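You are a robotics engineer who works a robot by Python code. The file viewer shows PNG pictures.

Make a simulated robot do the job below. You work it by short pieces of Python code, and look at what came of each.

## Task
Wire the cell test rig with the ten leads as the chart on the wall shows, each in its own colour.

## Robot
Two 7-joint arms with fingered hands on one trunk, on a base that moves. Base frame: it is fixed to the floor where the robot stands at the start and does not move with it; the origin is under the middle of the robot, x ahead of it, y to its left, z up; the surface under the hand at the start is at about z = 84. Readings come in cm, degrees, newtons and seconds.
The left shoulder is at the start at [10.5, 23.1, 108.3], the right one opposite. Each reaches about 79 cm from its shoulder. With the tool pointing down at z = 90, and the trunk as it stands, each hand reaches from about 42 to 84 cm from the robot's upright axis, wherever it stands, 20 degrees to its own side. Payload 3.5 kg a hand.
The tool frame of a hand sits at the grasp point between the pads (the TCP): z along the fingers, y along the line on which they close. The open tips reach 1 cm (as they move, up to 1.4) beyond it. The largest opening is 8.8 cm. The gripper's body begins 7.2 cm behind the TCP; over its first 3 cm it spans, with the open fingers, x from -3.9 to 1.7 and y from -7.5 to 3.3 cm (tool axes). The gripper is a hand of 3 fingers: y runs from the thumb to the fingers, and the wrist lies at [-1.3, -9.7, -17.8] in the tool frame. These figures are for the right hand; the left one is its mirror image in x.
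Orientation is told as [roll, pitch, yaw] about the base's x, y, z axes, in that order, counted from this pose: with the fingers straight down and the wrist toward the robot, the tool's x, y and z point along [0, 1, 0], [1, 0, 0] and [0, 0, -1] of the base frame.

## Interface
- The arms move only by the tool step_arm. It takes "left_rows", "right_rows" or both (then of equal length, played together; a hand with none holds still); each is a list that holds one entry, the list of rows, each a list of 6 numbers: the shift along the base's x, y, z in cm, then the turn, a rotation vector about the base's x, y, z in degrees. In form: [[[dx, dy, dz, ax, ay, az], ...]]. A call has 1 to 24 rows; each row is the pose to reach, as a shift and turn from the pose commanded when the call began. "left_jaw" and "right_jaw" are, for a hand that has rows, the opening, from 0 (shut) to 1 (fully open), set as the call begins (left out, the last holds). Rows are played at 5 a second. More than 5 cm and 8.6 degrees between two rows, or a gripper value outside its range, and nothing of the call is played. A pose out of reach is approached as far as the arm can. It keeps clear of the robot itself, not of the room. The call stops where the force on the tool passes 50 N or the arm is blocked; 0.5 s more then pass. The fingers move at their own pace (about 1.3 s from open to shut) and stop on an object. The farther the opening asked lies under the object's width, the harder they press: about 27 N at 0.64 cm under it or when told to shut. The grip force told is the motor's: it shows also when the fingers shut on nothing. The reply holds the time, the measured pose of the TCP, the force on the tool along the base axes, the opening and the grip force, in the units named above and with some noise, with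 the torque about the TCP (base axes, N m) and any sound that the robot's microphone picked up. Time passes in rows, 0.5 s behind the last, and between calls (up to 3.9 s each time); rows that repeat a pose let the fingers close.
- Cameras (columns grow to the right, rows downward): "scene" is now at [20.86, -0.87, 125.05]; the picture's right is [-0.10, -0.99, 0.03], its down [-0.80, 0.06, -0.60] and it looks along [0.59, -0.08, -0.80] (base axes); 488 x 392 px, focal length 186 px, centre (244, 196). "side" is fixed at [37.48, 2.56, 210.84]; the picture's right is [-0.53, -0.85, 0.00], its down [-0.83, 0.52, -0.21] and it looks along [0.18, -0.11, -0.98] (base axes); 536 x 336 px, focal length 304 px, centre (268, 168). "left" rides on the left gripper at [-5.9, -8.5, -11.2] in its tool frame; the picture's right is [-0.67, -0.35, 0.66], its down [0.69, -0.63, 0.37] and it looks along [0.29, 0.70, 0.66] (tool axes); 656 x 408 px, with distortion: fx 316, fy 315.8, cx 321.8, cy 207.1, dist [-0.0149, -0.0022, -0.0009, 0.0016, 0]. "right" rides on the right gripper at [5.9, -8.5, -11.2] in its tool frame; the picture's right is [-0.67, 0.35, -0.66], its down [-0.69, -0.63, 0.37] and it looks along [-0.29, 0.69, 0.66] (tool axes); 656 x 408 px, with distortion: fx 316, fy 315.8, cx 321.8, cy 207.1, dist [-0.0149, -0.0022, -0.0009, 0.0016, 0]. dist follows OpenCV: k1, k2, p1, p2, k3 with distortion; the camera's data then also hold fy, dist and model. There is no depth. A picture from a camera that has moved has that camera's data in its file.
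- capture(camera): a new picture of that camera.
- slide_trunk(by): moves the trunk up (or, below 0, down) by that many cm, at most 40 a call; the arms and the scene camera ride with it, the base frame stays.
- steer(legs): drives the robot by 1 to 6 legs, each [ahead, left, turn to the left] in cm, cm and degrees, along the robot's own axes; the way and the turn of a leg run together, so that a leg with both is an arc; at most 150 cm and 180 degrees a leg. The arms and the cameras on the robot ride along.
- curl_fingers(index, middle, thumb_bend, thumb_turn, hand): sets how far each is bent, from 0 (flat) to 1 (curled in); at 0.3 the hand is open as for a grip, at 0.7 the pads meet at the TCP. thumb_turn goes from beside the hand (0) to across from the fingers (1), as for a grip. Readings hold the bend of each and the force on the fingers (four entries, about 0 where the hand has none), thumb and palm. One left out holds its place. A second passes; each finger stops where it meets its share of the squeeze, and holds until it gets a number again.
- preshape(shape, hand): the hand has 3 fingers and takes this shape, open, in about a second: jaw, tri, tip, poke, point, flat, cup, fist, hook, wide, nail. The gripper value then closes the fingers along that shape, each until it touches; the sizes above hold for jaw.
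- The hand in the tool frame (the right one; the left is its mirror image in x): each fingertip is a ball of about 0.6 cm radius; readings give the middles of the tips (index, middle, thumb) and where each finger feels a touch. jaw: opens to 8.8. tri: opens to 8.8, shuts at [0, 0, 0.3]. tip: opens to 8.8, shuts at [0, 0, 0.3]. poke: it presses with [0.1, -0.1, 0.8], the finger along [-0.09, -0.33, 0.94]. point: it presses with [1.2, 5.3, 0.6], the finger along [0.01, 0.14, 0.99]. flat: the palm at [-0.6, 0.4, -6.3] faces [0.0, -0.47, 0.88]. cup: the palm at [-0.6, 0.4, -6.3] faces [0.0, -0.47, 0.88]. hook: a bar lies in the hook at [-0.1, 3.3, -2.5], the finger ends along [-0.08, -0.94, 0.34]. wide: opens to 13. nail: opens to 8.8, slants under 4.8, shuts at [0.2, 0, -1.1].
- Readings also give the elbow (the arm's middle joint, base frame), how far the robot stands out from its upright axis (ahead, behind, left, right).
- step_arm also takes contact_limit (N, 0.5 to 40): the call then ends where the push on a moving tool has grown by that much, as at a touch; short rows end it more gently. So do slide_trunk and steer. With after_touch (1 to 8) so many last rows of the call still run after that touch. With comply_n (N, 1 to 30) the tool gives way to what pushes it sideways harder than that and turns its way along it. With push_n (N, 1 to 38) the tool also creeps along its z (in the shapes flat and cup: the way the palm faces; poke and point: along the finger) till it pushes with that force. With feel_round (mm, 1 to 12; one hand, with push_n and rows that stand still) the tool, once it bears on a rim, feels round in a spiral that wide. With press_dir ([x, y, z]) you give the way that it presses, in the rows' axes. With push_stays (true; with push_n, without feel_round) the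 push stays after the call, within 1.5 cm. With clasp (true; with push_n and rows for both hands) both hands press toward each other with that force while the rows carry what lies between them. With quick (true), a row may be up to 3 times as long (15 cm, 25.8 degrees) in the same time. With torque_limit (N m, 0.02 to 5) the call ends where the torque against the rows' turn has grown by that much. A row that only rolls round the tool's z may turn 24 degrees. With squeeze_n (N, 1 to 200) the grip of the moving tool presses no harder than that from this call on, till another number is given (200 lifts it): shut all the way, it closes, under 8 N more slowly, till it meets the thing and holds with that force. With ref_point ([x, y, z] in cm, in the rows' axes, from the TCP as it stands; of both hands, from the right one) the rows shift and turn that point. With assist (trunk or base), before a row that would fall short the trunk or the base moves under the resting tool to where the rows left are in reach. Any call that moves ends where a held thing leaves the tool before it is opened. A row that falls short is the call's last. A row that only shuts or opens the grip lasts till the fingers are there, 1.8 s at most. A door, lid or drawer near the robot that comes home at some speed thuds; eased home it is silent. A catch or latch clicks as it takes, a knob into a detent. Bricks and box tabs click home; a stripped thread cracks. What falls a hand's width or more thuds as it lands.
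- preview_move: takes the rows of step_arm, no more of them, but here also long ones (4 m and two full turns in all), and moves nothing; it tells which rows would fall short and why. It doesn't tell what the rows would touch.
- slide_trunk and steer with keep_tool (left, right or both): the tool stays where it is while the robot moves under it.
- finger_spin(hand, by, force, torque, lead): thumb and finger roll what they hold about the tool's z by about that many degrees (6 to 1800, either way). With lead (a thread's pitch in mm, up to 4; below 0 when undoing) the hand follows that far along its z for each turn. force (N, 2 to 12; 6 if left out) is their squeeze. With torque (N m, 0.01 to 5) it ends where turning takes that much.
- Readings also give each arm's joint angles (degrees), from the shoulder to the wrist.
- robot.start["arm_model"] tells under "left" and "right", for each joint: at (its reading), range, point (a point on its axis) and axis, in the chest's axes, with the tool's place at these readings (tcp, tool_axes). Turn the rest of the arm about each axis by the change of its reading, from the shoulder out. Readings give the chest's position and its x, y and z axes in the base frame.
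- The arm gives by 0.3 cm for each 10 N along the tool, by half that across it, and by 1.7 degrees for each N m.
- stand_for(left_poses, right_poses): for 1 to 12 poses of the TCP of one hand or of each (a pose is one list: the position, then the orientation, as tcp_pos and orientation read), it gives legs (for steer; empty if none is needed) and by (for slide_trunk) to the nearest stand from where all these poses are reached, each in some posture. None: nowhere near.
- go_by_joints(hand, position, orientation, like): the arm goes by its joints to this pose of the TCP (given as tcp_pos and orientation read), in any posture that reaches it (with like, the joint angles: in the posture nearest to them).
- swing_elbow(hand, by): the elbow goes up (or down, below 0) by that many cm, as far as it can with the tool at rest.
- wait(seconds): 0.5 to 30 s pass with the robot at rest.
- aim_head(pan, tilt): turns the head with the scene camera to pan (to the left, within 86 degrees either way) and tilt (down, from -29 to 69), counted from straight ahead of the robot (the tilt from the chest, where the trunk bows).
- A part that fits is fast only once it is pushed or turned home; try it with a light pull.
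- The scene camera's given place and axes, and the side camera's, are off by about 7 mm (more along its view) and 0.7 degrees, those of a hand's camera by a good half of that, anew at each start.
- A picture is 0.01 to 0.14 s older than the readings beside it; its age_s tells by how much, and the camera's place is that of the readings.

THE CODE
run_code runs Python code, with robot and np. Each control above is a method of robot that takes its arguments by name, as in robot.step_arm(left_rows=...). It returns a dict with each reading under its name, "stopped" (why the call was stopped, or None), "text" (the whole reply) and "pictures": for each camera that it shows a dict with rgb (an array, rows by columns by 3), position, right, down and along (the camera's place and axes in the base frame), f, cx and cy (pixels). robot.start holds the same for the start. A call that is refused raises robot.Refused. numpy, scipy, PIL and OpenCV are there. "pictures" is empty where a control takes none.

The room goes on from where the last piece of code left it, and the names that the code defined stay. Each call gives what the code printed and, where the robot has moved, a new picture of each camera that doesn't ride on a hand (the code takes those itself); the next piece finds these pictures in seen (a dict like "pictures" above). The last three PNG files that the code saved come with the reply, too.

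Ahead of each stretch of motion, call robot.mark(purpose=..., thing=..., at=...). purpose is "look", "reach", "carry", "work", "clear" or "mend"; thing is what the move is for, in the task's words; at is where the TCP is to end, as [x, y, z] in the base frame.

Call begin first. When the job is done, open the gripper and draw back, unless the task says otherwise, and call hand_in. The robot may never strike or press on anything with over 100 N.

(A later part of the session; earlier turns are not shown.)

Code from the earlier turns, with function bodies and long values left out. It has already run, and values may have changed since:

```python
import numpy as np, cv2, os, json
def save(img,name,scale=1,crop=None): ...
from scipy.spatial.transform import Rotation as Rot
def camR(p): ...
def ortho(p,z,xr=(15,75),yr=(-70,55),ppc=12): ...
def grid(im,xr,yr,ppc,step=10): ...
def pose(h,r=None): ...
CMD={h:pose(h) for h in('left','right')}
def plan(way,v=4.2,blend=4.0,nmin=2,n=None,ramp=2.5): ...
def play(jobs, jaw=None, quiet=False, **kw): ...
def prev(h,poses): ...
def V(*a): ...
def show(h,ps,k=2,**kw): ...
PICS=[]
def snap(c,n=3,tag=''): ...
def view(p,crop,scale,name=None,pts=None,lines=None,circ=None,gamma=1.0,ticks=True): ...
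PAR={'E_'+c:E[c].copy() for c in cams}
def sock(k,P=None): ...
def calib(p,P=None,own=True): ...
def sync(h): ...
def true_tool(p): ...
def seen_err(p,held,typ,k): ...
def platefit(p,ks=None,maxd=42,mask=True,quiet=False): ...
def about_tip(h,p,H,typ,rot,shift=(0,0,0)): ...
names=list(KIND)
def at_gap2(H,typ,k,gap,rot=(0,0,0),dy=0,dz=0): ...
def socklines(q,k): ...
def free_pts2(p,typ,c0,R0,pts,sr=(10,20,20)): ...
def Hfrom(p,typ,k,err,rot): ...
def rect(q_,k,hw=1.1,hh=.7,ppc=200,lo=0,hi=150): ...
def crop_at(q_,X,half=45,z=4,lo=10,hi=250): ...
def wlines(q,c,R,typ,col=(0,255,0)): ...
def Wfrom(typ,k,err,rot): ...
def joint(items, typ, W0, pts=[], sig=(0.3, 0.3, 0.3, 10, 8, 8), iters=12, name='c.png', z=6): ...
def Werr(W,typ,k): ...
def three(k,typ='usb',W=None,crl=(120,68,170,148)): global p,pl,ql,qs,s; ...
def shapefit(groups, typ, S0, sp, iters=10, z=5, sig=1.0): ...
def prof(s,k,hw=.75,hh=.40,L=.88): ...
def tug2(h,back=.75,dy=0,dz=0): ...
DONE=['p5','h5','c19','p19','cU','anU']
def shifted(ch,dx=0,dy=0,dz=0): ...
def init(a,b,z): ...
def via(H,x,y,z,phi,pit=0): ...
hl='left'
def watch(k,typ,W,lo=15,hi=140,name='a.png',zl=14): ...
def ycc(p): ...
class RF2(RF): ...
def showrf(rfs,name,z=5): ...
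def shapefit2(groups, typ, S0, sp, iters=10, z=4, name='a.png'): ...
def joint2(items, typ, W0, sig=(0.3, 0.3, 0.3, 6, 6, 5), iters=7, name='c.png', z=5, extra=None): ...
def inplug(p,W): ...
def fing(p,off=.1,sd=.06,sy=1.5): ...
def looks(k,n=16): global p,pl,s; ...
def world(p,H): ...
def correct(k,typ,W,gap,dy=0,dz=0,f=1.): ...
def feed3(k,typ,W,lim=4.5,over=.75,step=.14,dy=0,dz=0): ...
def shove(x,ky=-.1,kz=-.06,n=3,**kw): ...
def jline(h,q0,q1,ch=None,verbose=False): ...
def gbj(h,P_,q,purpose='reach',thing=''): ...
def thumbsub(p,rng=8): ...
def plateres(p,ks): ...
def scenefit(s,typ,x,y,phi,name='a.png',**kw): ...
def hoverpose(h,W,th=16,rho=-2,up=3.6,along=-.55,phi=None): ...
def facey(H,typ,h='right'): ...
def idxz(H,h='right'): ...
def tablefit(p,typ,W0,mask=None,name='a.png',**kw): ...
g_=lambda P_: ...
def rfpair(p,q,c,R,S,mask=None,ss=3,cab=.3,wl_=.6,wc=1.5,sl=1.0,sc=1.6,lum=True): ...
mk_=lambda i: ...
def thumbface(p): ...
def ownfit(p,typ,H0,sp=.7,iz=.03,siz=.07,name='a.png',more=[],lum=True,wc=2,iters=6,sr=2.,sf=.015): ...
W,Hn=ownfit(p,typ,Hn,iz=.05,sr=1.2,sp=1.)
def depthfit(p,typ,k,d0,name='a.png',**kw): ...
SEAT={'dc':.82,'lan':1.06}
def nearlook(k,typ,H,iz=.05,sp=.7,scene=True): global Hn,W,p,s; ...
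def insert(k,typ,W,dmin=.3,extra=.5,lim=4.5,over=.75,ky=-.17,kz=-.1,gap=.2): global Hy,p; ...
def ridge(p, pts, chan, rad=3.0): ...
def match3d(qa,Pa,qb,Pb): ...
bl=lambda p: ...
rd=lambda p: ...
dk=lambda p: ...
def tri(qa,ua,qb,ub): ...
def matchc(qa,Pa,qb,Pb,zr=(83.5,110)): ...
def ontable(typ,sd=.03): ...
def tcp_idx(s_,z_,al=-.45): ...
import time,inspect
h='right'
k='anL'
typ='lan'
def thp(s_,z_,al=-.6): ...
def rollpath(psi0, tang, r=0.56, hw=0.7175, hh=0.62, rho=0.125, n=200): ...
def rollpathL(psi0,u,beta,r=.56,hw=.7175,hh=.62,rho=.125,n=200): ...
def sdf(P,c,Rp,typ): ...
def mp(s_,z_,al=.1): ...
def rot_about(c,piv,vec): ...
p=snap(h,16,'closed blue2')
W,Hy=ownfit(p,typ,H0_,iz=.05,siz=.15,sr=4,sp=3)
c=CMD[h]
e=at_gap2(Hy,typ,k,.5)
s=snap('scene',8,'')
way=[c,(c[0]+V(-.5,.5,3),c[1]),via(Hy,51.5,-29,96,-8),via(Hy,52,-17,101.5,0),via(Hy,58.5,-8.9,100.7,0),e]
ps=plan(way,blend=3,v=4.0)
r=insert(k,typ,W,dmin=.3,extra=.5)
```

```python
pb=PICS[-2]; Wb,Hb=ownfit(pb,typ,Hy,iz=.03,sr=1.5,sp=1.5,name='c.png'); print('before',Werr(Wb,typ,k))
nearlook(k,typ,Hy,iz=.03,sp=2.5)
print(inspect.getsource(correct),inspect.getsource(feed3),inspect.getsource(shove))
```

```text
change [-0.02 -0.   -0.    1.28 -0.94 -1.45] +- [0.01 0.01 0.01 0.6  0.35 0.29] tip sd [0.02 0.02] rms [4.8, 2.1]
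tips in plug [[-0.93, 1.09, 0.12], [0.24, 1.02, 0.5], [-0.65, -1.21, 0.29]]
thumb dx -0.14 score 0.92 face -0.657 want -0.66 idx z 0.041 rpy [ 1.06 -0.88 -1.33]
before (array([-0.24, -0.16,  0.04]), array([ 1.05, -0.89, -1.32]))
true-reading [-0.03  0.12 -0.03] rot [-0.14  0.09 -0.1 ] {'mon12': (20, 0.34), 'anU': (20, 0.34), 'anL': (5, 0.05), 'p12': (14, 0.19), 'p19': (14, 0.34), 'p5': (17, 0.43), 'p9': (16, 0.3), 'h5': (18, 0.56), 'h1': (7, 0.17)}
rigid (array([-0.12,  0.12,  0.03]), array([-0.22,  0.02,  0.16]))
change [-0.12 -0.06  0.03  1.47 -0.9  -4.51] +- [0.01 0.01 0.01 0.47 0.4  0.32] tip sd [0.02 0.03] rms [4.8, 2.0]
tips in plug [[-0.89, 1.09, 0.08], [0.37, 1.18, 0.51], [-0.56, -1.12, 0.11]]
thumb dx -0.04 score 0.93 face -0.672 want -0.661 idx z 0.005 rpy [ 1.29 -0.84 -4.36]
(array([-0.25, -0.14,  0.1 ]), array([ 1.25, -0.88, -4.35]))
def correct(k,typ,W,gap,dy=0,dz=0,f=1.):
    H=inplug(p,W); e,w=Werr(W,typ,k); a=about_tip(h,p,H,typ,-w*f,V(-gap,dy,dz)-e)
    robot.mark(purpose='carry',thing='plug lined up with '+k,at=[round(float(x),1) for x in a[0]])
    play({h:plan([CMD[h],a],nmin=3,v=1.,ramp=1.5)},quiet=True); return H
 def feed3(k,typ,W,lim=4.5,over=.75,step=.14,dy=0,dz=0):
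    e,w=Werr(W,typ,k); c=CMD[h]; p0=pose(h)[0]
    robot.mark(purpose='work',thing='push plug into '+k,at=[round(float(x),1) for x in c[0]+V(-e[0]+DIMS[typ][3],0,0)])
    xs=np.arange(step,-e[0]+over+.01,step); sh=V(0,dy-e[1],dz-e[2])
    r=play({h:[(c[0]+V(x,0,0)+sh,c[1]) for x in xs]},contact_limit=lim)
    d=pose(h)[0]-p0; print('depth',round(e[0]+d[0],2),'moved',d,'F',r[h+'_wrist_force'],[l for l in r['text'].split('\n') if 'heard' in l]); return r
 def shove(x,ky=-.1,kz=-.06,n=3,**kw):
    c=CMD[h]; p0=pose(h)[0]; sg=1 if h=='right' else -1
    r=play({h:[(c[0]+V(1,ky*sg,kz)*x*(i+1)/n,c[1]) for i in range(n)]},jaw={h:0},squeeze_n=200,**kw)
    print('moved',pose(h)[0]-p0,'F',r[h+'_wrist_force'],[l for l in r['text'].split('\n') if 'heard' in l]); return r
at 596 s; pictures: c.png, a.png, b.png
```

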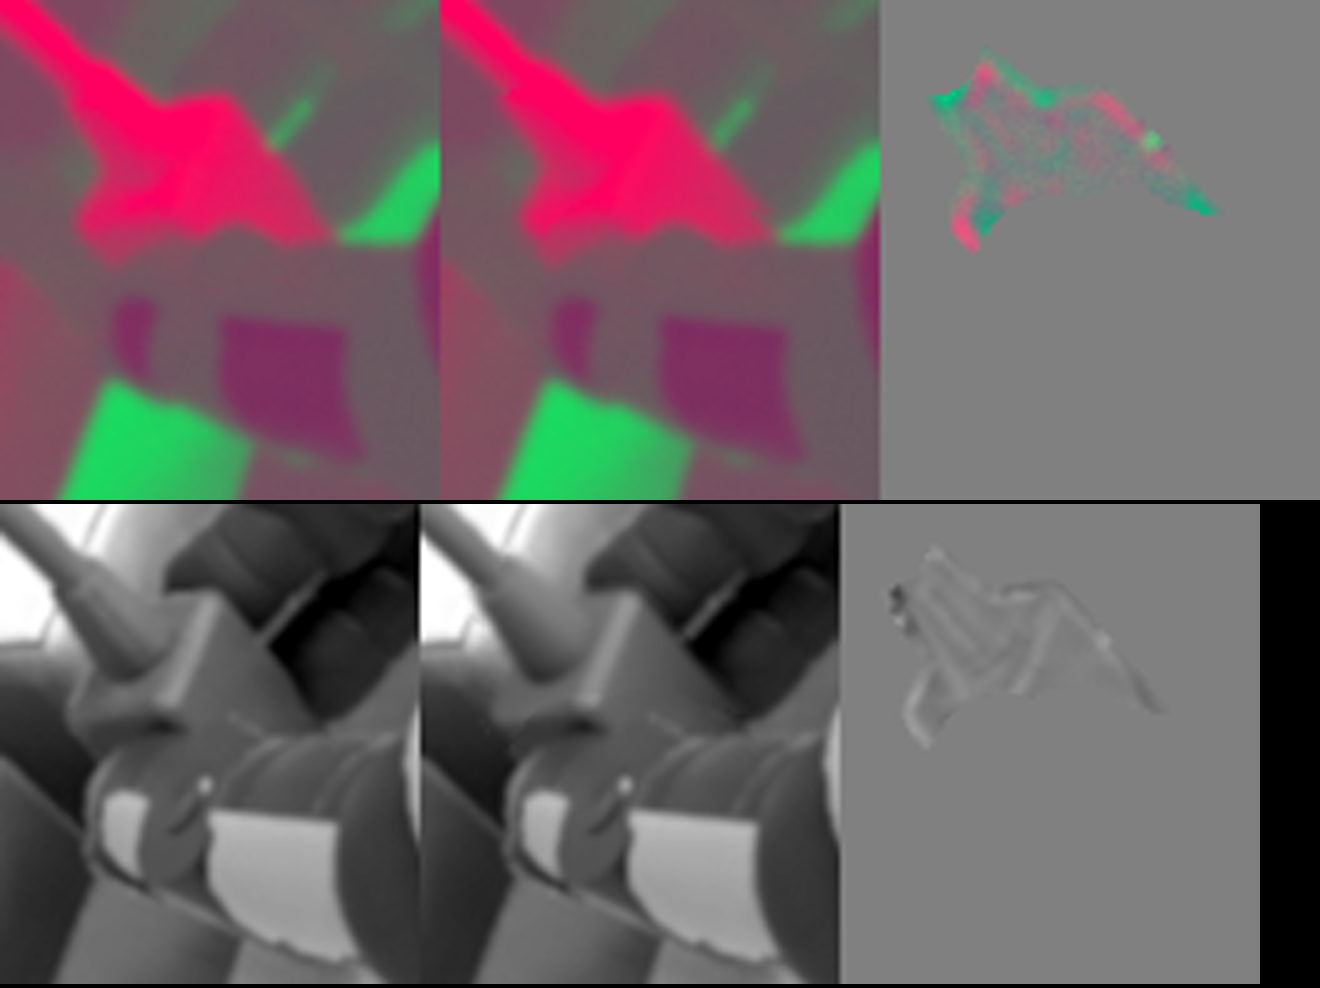

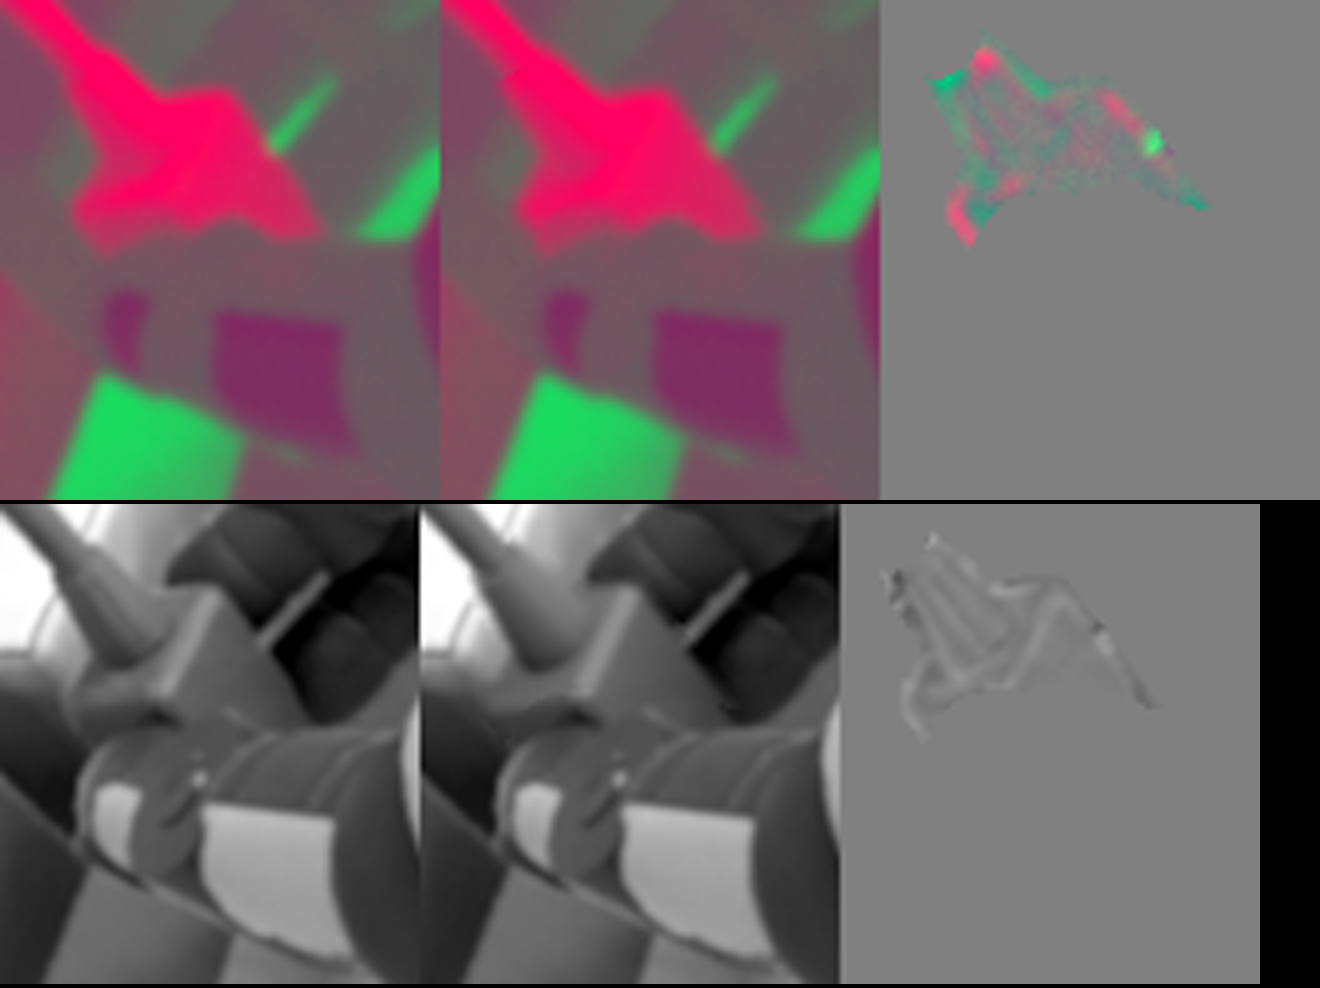

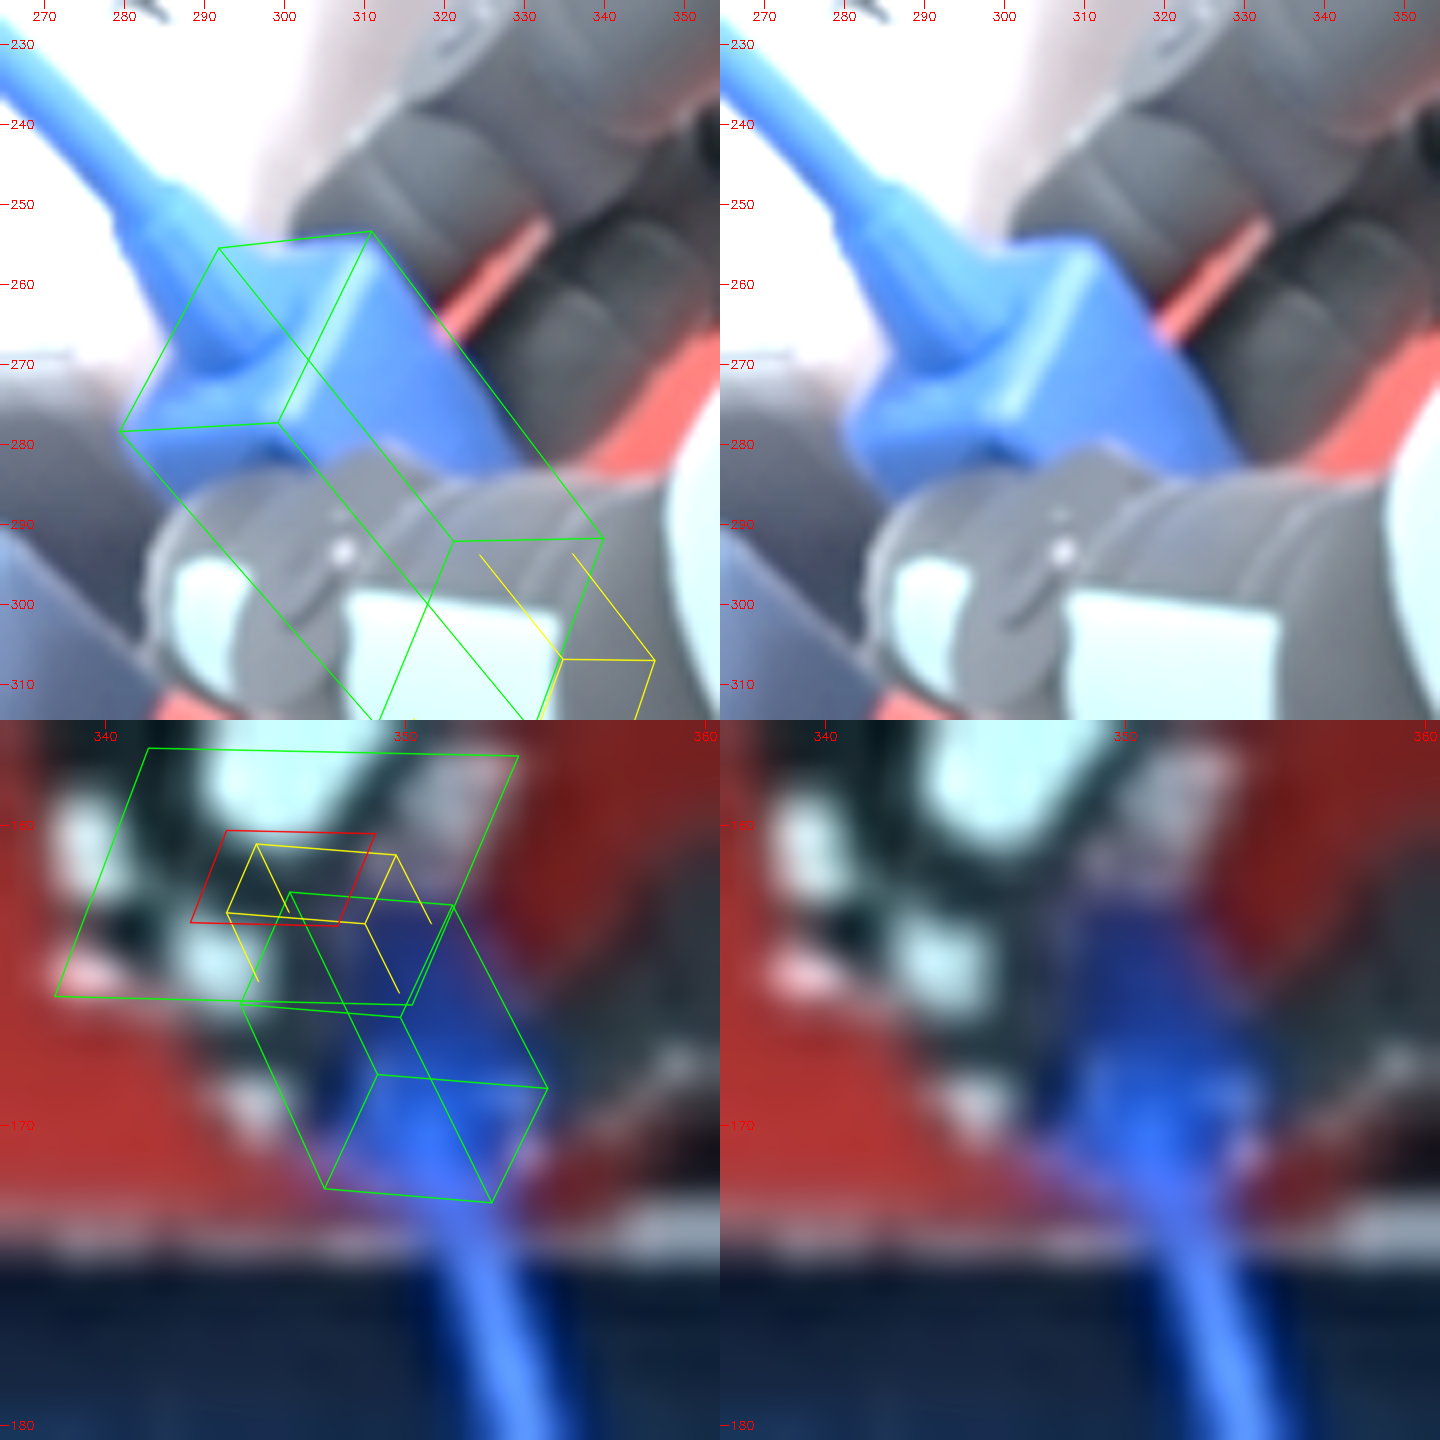

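```python
q=calib(p); L=sum([socklines(q,k_) for k_ in names if np.linalg.norm(sock(k_)-q['position'])<40 and (sock(k_)-q['position'])@camR(q)[:,2]>3],[])
save(view(g_(p),(230,90,520,380),5,lines=L+wlines(q,*W,typ),pts=p['platepts']),'a.png')
print({k_:sock(k_).round(2).tolist() for k_ in names})
for pp in PICS[-8:]:
    if 'd_%d'%pp['id'] in PAR and pp['cam']=='right': print(pp['id'],pp['tag'],(true_tool(pp)[0]-pose(h,pp['state'])[0]).round(2),PAR['d_%d'%pp['id']].round(2),pose(h,pp['state'])[0])
```

```text
{'spk': [66.26, 40.66, 100.53], 'monV': [66.27, 29.64, 100.53], 'mon12': [66.27, 17.68, 100.53], 'anU': [66.28, 6.2, 100.53], 'an9': [66.28, -1.31, 100.53], 'anL': [66.28, -8.8, 100.53], 'prL': [66.27, -22.3, 100.53], 'cA': [66.26, 42.19, 88.04], 'cV': [66.26, 36.91, 88.04], 'cU': [66.26, 31.79, 88.04], 'c19': [66.26, 26.59, 88.04], 'cL': [66.26, 21.39, 88.04], 'p12': [66.26, 13.5, 88.04], 'p19': [66.27, 8.29, 88.04], 'p5': [66.27, 3.09, 88.04], 'p9': [66.27, -2.09, 88.04], 'h5': [66.23, -10.08, 88.04], 'h1': [66.23, -15.47, 88.04], 'h2': [66.23, -20.86, 88.04], 'h3': [66.23, -26.25, 88.04]}
373 closed blue2 [-0.07 -0.01  0.05] [ 0.01 -0.01 -0.08  0.08  0.    0.14] [ 54.73 -38.73  85.12]
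375 near anL [ 0.   -0.05 -0.01] [-0.03 -0.   -0.02 -0.14  0.05  0.13] [ 62.57  -8.87 100.79]
377 near anL [-0.02 -0.01  0.01] [-0.03 -0.05 -0.01 -0.17  0.06 -0.06] [ 62.71  -8.94 101.  ]
378 fed anL [-0.03  0.12 -0.03] [-0.03 -0.13  0.08 -0.14  0.09 -0.1 ] [ 62.82  -8.86 101.06]
379 near anL [-0.03  0.12 -0.03] [-0.03 -0.13  0.08 -0.14  0.09 -0.1 ] [ 62.82  -8.86 101.06]
at 596 s; pictures: a.png
```

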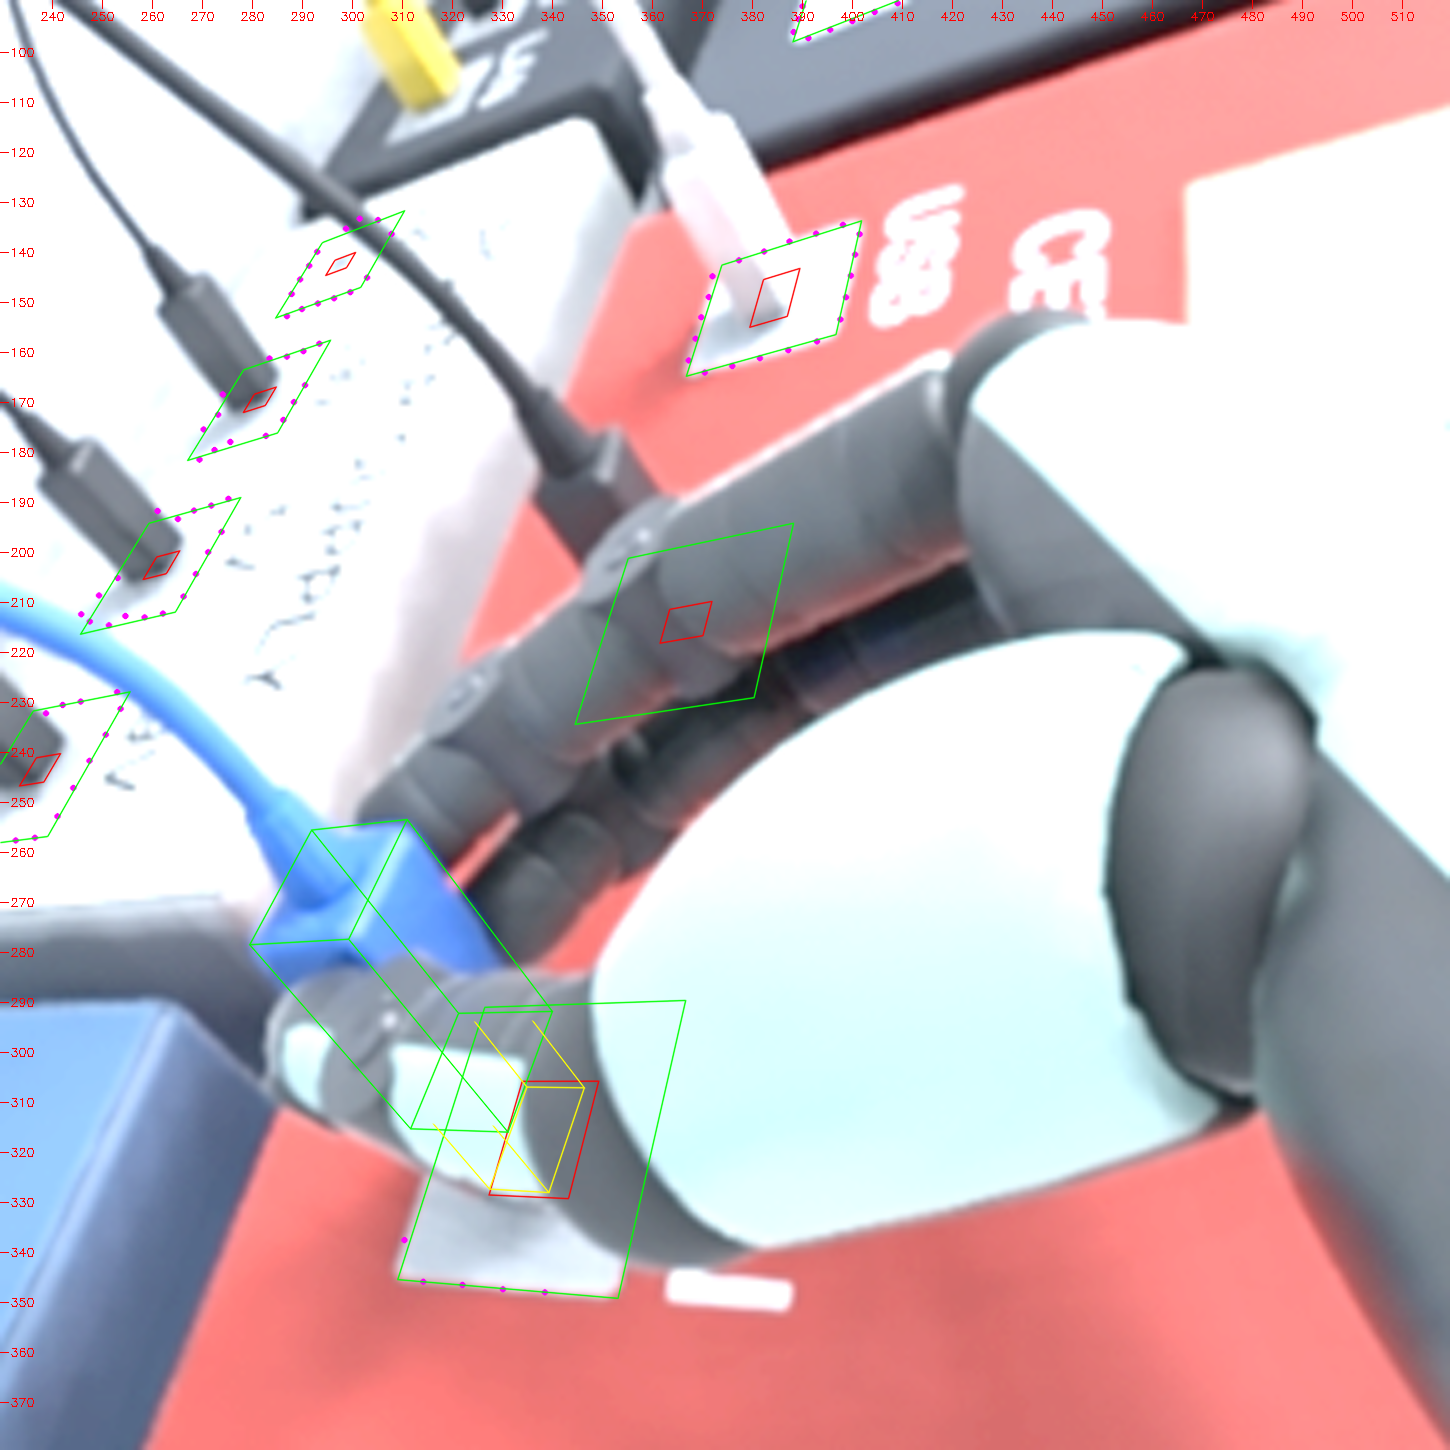

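```python
robot.mark(purpose='mend',thing='blue plug off the rim',at=[round(v,1) for v in CMD[h][0]-V(.25,0,0)])
c=CMD[h]; r=play({h:[about_tip(h,p,Hn,typ,V(0,0,1.),V(-.15,0,-.03)),about_tip(h,p,Hn,typ,V(0,0,2.),V(-.25,0,-.06))]})
nearlook(k,typ,(Hn[0],(Rot.from_matrix(np.array([Hn[1],Hb[1]])).mean()).as_matrix()) if 'Rot' in globals() else Hb,iz=.03,sp=2)
```

```text
right tcp [62.69, -8.91, 101.03] [-15.3, -0.8, 85.9] F [-0.7, -0.1, -0.2] M [-0.05, 0.01, 0.02] w 0.93 g 16.1 ff [10.5, 5.8, 0.1, 0.1, 16.4, 0.1]
   q [118.9, 73.0, -101.4, 76.4, -54.7, 68.9, 84.6] elbow [30.93, -28.04, 119.22] tips [[0.37, 1.13, 0.28], [-0.92, 1.21, 0.26], [-0.19, -1.01, 0.3]]
   stopped: None | clock: 596.9 | right joints allow a turn about the tool's z of: [40.0, -300.0]
true-reading [-0.03 -0.01 -0.07] rot [-0.13  0.05 -0.02] {'mon12': (20, 0.33), 'anU': (20, 0.38), 'anL': (4, 0.07), 'p12': (14, 0.15), 'p19': (14, 0.29), 'p5': (15, 0.26), 'p9': (14, 0.28), 'h5': (18, 0.53), 'h1': (7, 0.17)}
rigid (array([-0.38, -0.14,  0.03]), array([ 1.18, -0.91, -1.14]))
change [ 0.07 -0.01  0.01 -0.51  0.35  2.16] +- [0.01 0.01 0.01 0.55 0.39 0.3 ] tip sd [0.02 0.02] rms [4.9, 1.9]
tips in plug [[-0.89, 1.11, 0.08], [0.35, 1.07, 0.43], [-0.54, -1.07, 0.21]]
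thumb dx -0.18 score 0.91 face -0.674 want -0.642 idx z 0.002 rpy [ 0.65 -0.58  1.01]
(array([-0.3 , -0.01,  0.02]), array([ 0.66, -0.57,  1.01]))
at 597 s; pictures: scene, side, a.png, b.png
```

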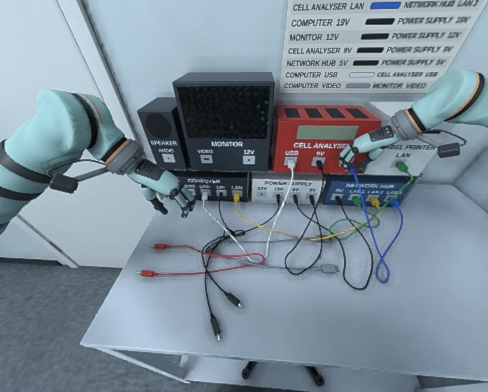

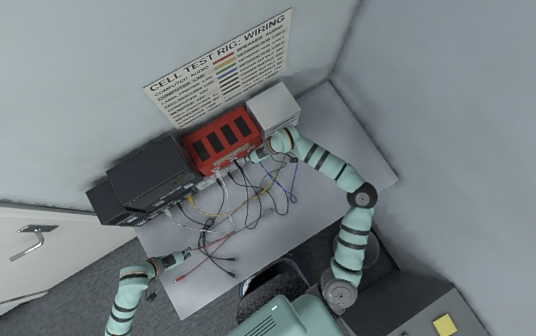

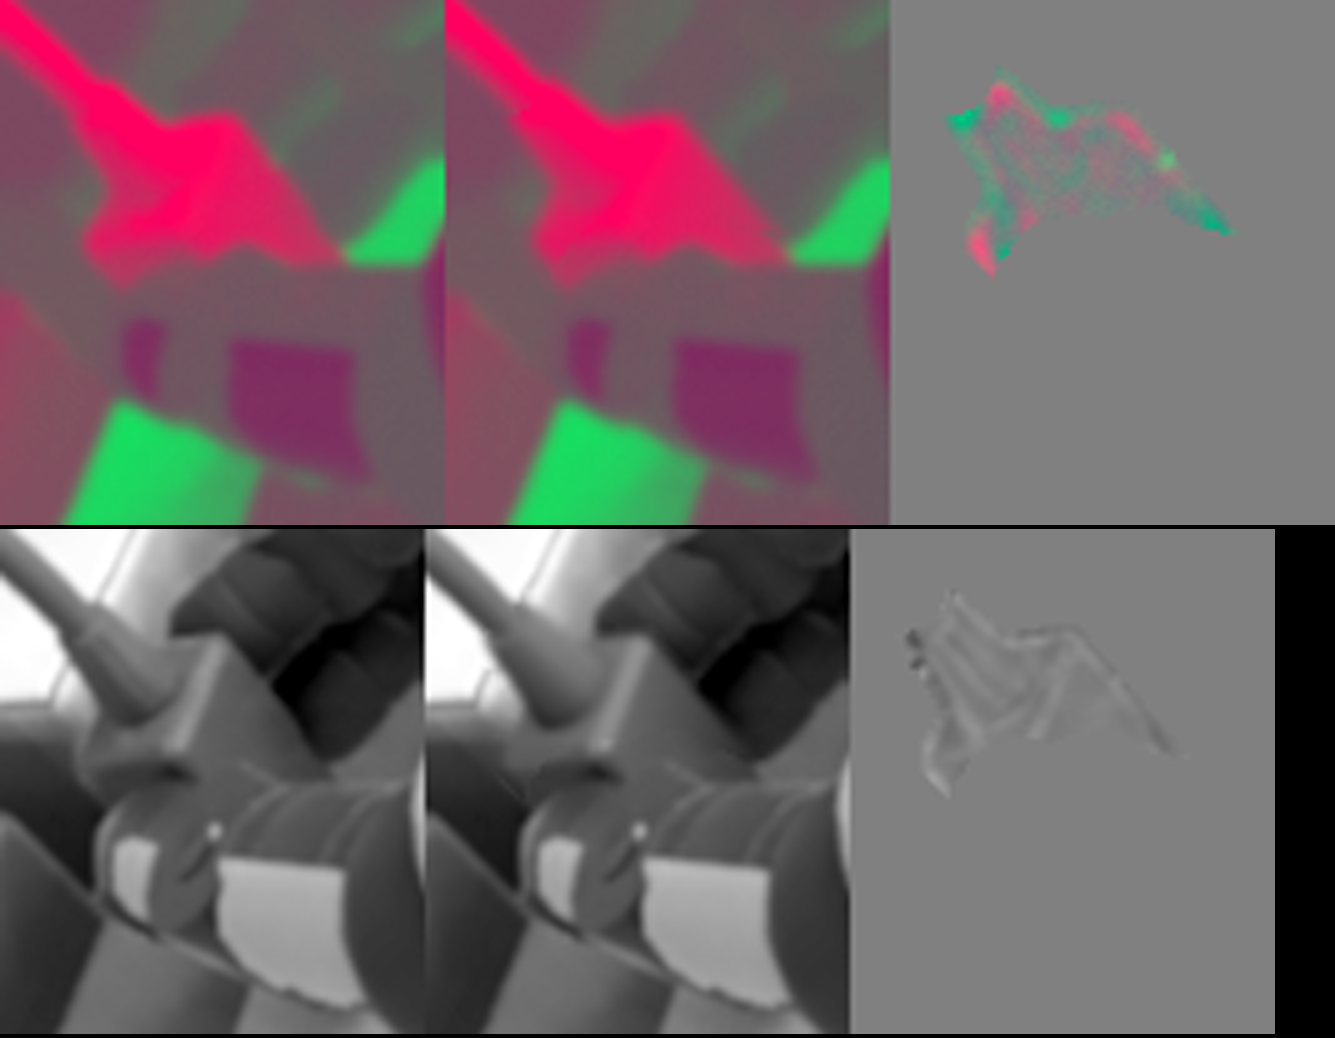

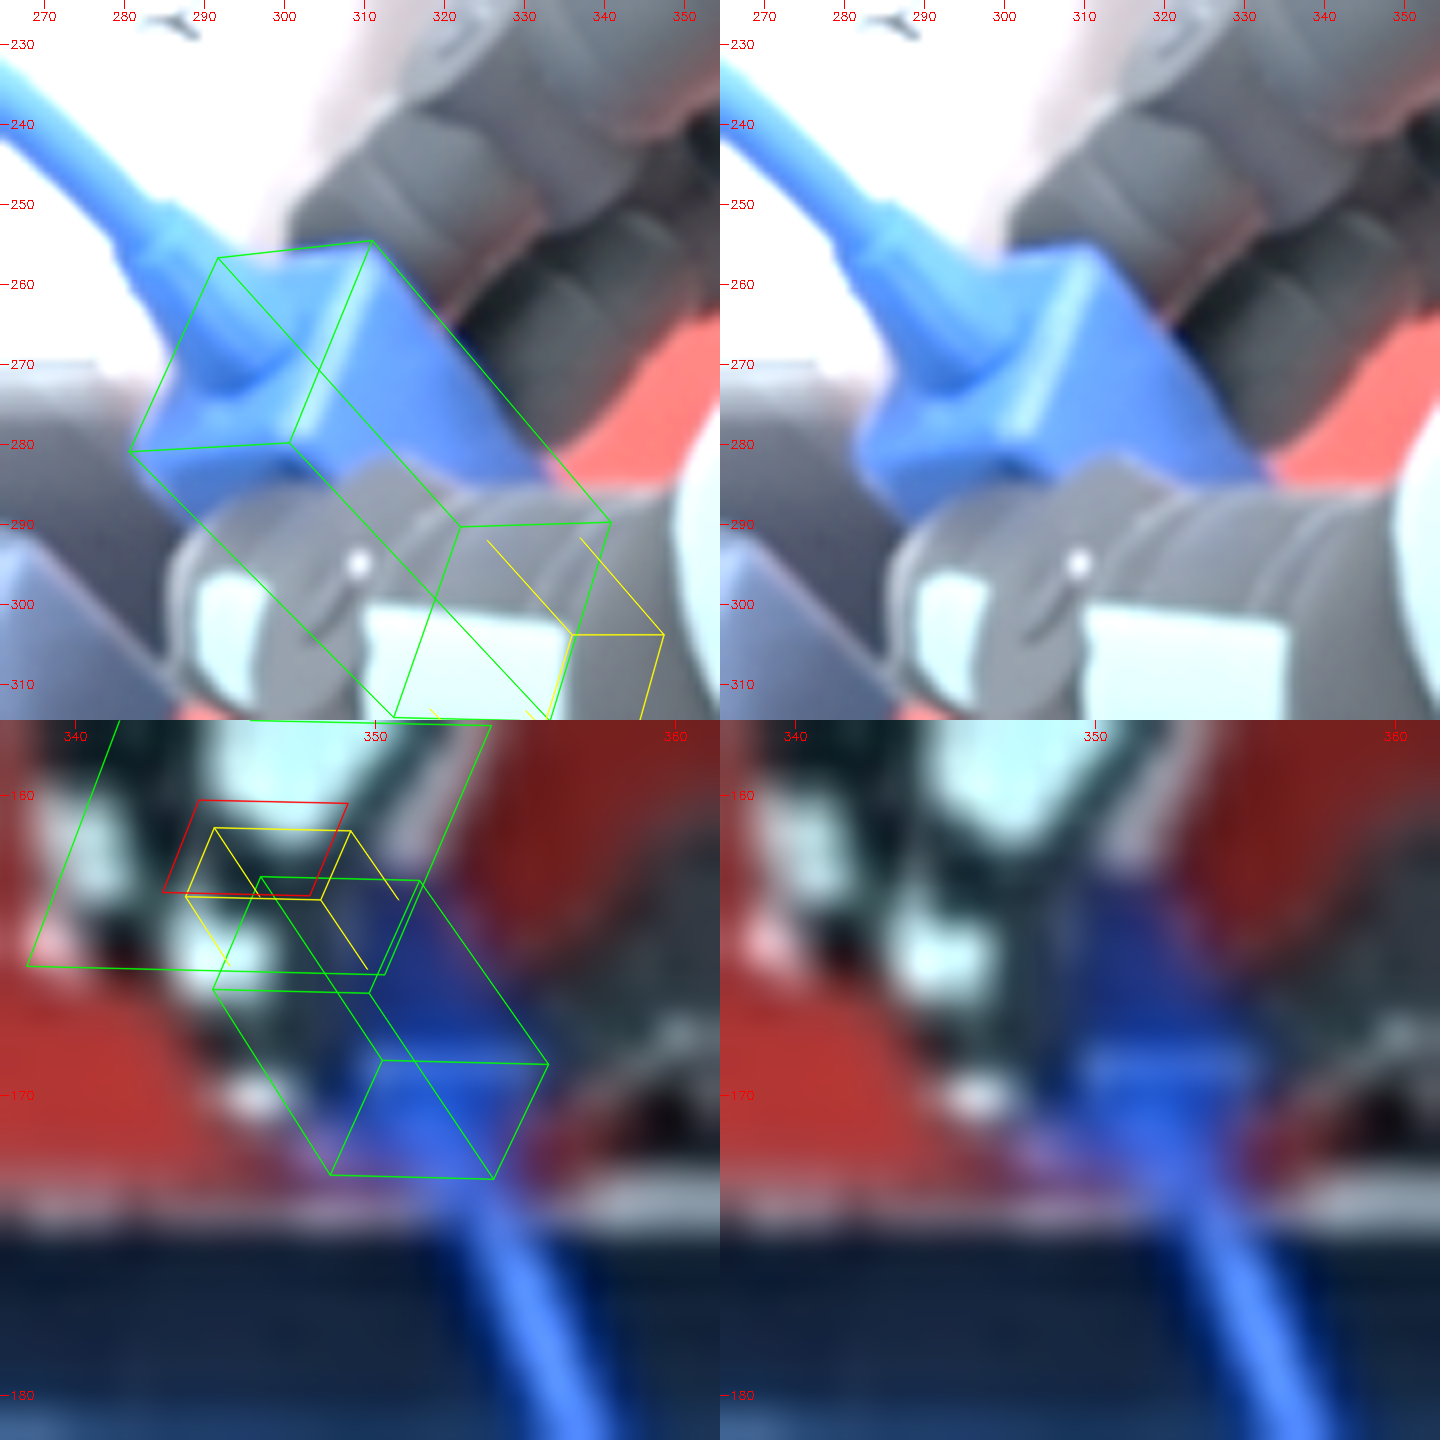

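```python
Hy=Hn
r=feed3(k,typ,W,lim=4.5,over=.7); p=snap(h,8,'fed '+k); platefit(p,quiet=True); e1=seen_err(p,Hy,typ,k)[0]; print('seen',e1,np.round(thumbface(p),2))
if e1[0]>.25:
    r=shove(SEAT[typ]-e1[0]+.5,ky=-.17,kz=-.1); p=snap(h,8,'home '+k); platefit(p,quiet=True); print('seen',seen_err(p,Hy,typ,k))
save(view(g_(p),(255,220,375,340),7),'a.png')
```

```text
right tcp [63.18, -9.04, 100.77] [-15.3, -0.7, 85.9] F [1.3, 0.3, 0.0] M [-0.03, 0.01, 0.02] w 0.94 g 16.3 ff [9.9, 6.4, 0.0, 0.1, 15.6, 0.0]
   q [118.5, 72.0, -101.2, 74.6, -54.6, 69.5, 83.7] elbow [31.53, -27.43, 119.46] tips [[0.37, 1.13, 0.28], [-0.85, 1.24, 0.21], [-0.19, -1.01, 0.3]]
   stopped: stopped in row 6 (right hand): the force on the tool changed by as much as was asked; the commanded pose now lies on the row's line, as far along as the tool got | clock: 598.6 | right joints allow a turn about the tool's z of: [50.0, -300.0] | stopped in row 6 (right hand): the force on the tool changed by as much as was asked; the commanded pose now lies on the row's line, as far along as the tool got
depth 0.19 moved [ 0.49 -0.13 -0.26] F [1.3, 0.3, 0.0] []
seen [ 0.25 -0.02 -0.05] [-0.64 -0.25  0.89]
at 599 s; pictures: scene, side, a.png
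```

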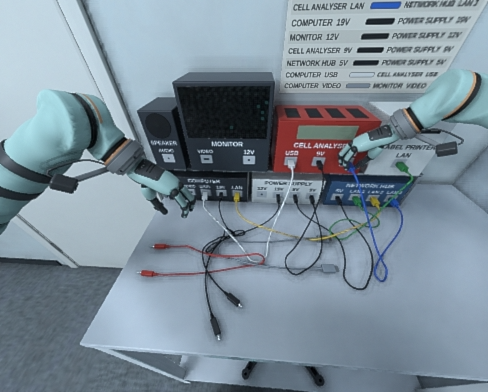

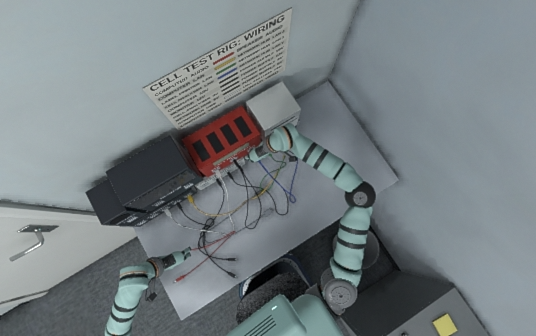

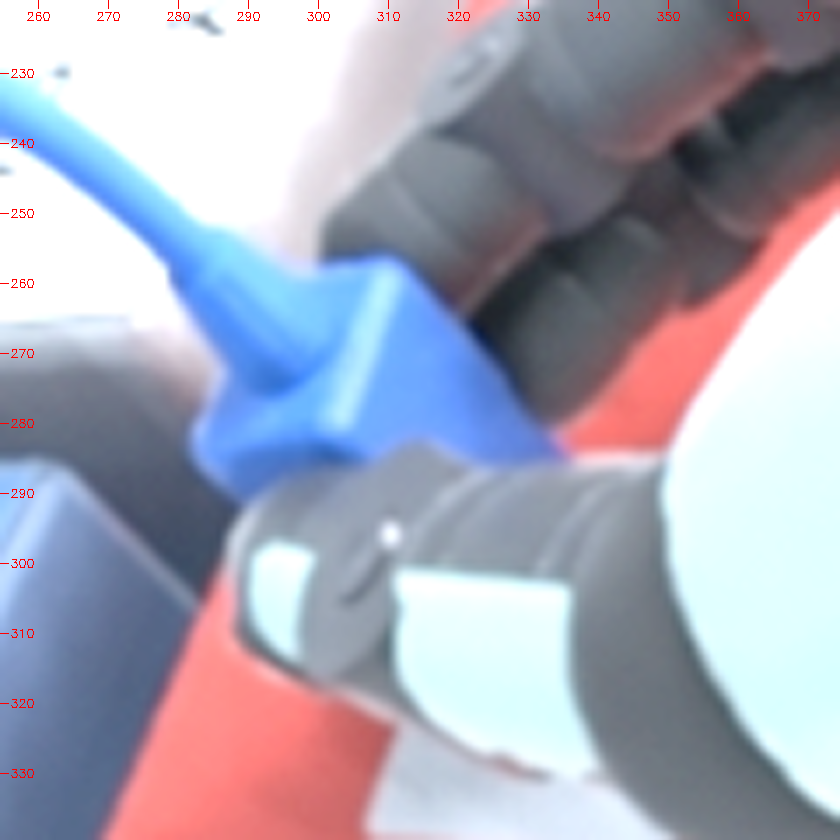

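```python
r=shove(SEAT[typ]-e1[0]+.5,ky=-.12,kz=-.05); p=snap(h,8,'home '+k); platefit(p,quiet=True); print('seen',seen_err(p,Hy,typ,k))
if 'heard' in r['text']: r=tug2(h,.8,.17,.15)
save(view(g_(p),(255,220,375,340),7),'a.png')
```

```text
right tcp [64.26, -8.94, 100.96] [-15.1, -0.8, 86.1] F [-9.4, 2.7, 1.8] M [-0.01, 0.0, 0.07] w 0.82 g 27.1 ff [18.6, 9.6, 0.0, 0.1, 25.8, 0.0]
   q [117.6, 69.4, -100.8, 69.9, -54.3, 71.8, 81.2] elbow [31.99, -26.68, 118.76] tips [[0.62, 1.06, 0.32], [-1.0, 1.15, 0.11], [0.01, -1.04, 0.24]]
   stopped: None | clock: 599.7 | right joints allow a turn about the tool's z of: [40.0, -50.0] | heard: snap
moved [1.08 0.1  0.19] F [-9.4, 2.7, 1.8] ['heard: snap']
seen (array([1.14, 0.03, 0.01]), array([ 0.72, -0.35,  1.22]))
pull [4.9, 1.0, 0.6] moved -0.4 []
at 600 s; pictures: scene, side, a.png
```

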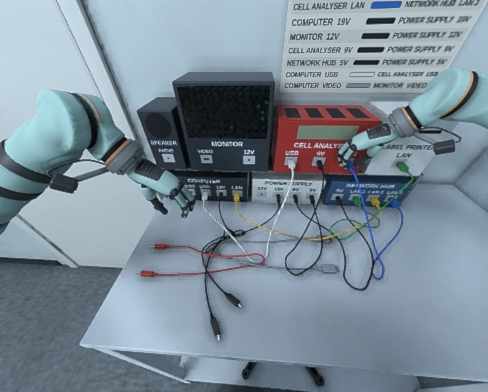

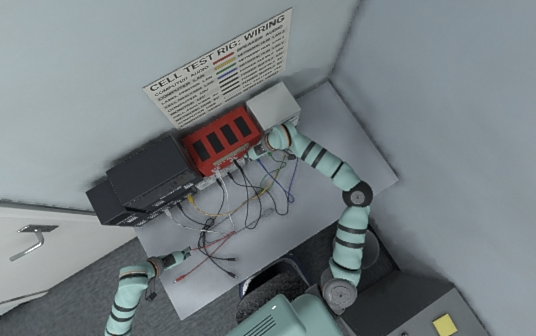

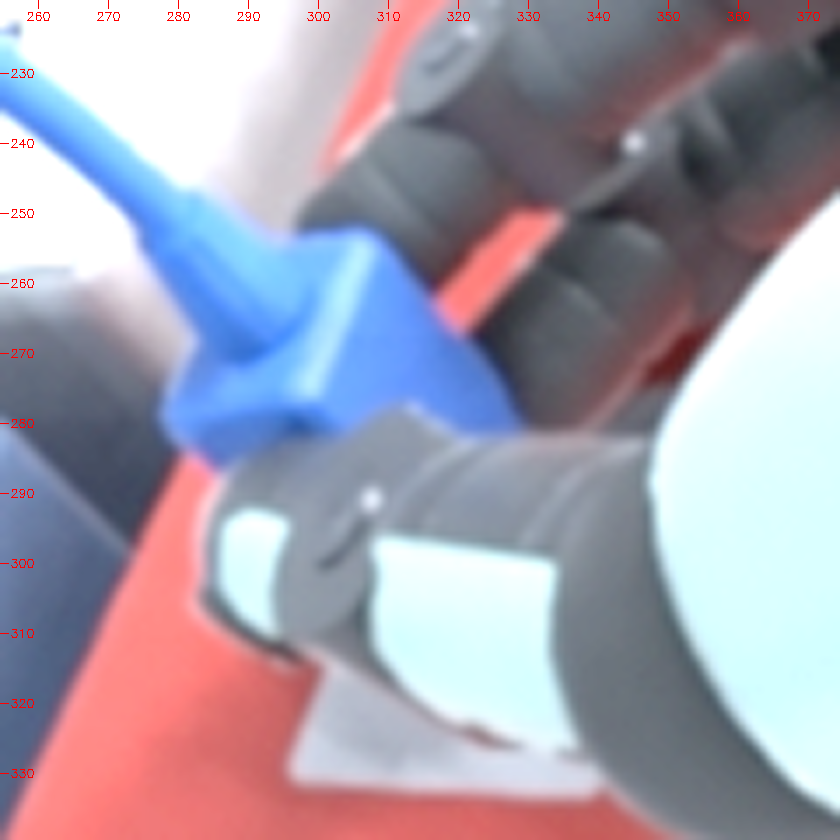

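```python
DONE.append(k)
s=snap('scene',32,'layout'); platefit(s,maxd=90,mask=False,quiet=True)
xr,yr=(24,68),(-14,50); save(grid(ortho(calib(s),84.5,xr,yr,26),xr,yr,26,5),'a.png')
pl=snap(hl,24,'layout'); platefit(pl); save(view(g_(pl),(0,0,656,408),2.5),'b.png')
save(view(s,(120,170,350,350),7),'c.png')
```

```text
true-reading [-0.03 -0.08 -0.12] rot [ 0.04  0.04 -0.02] {'c19': (18, 0.37)}
at 600 s; pictures: a.png, b.png, c.png
```

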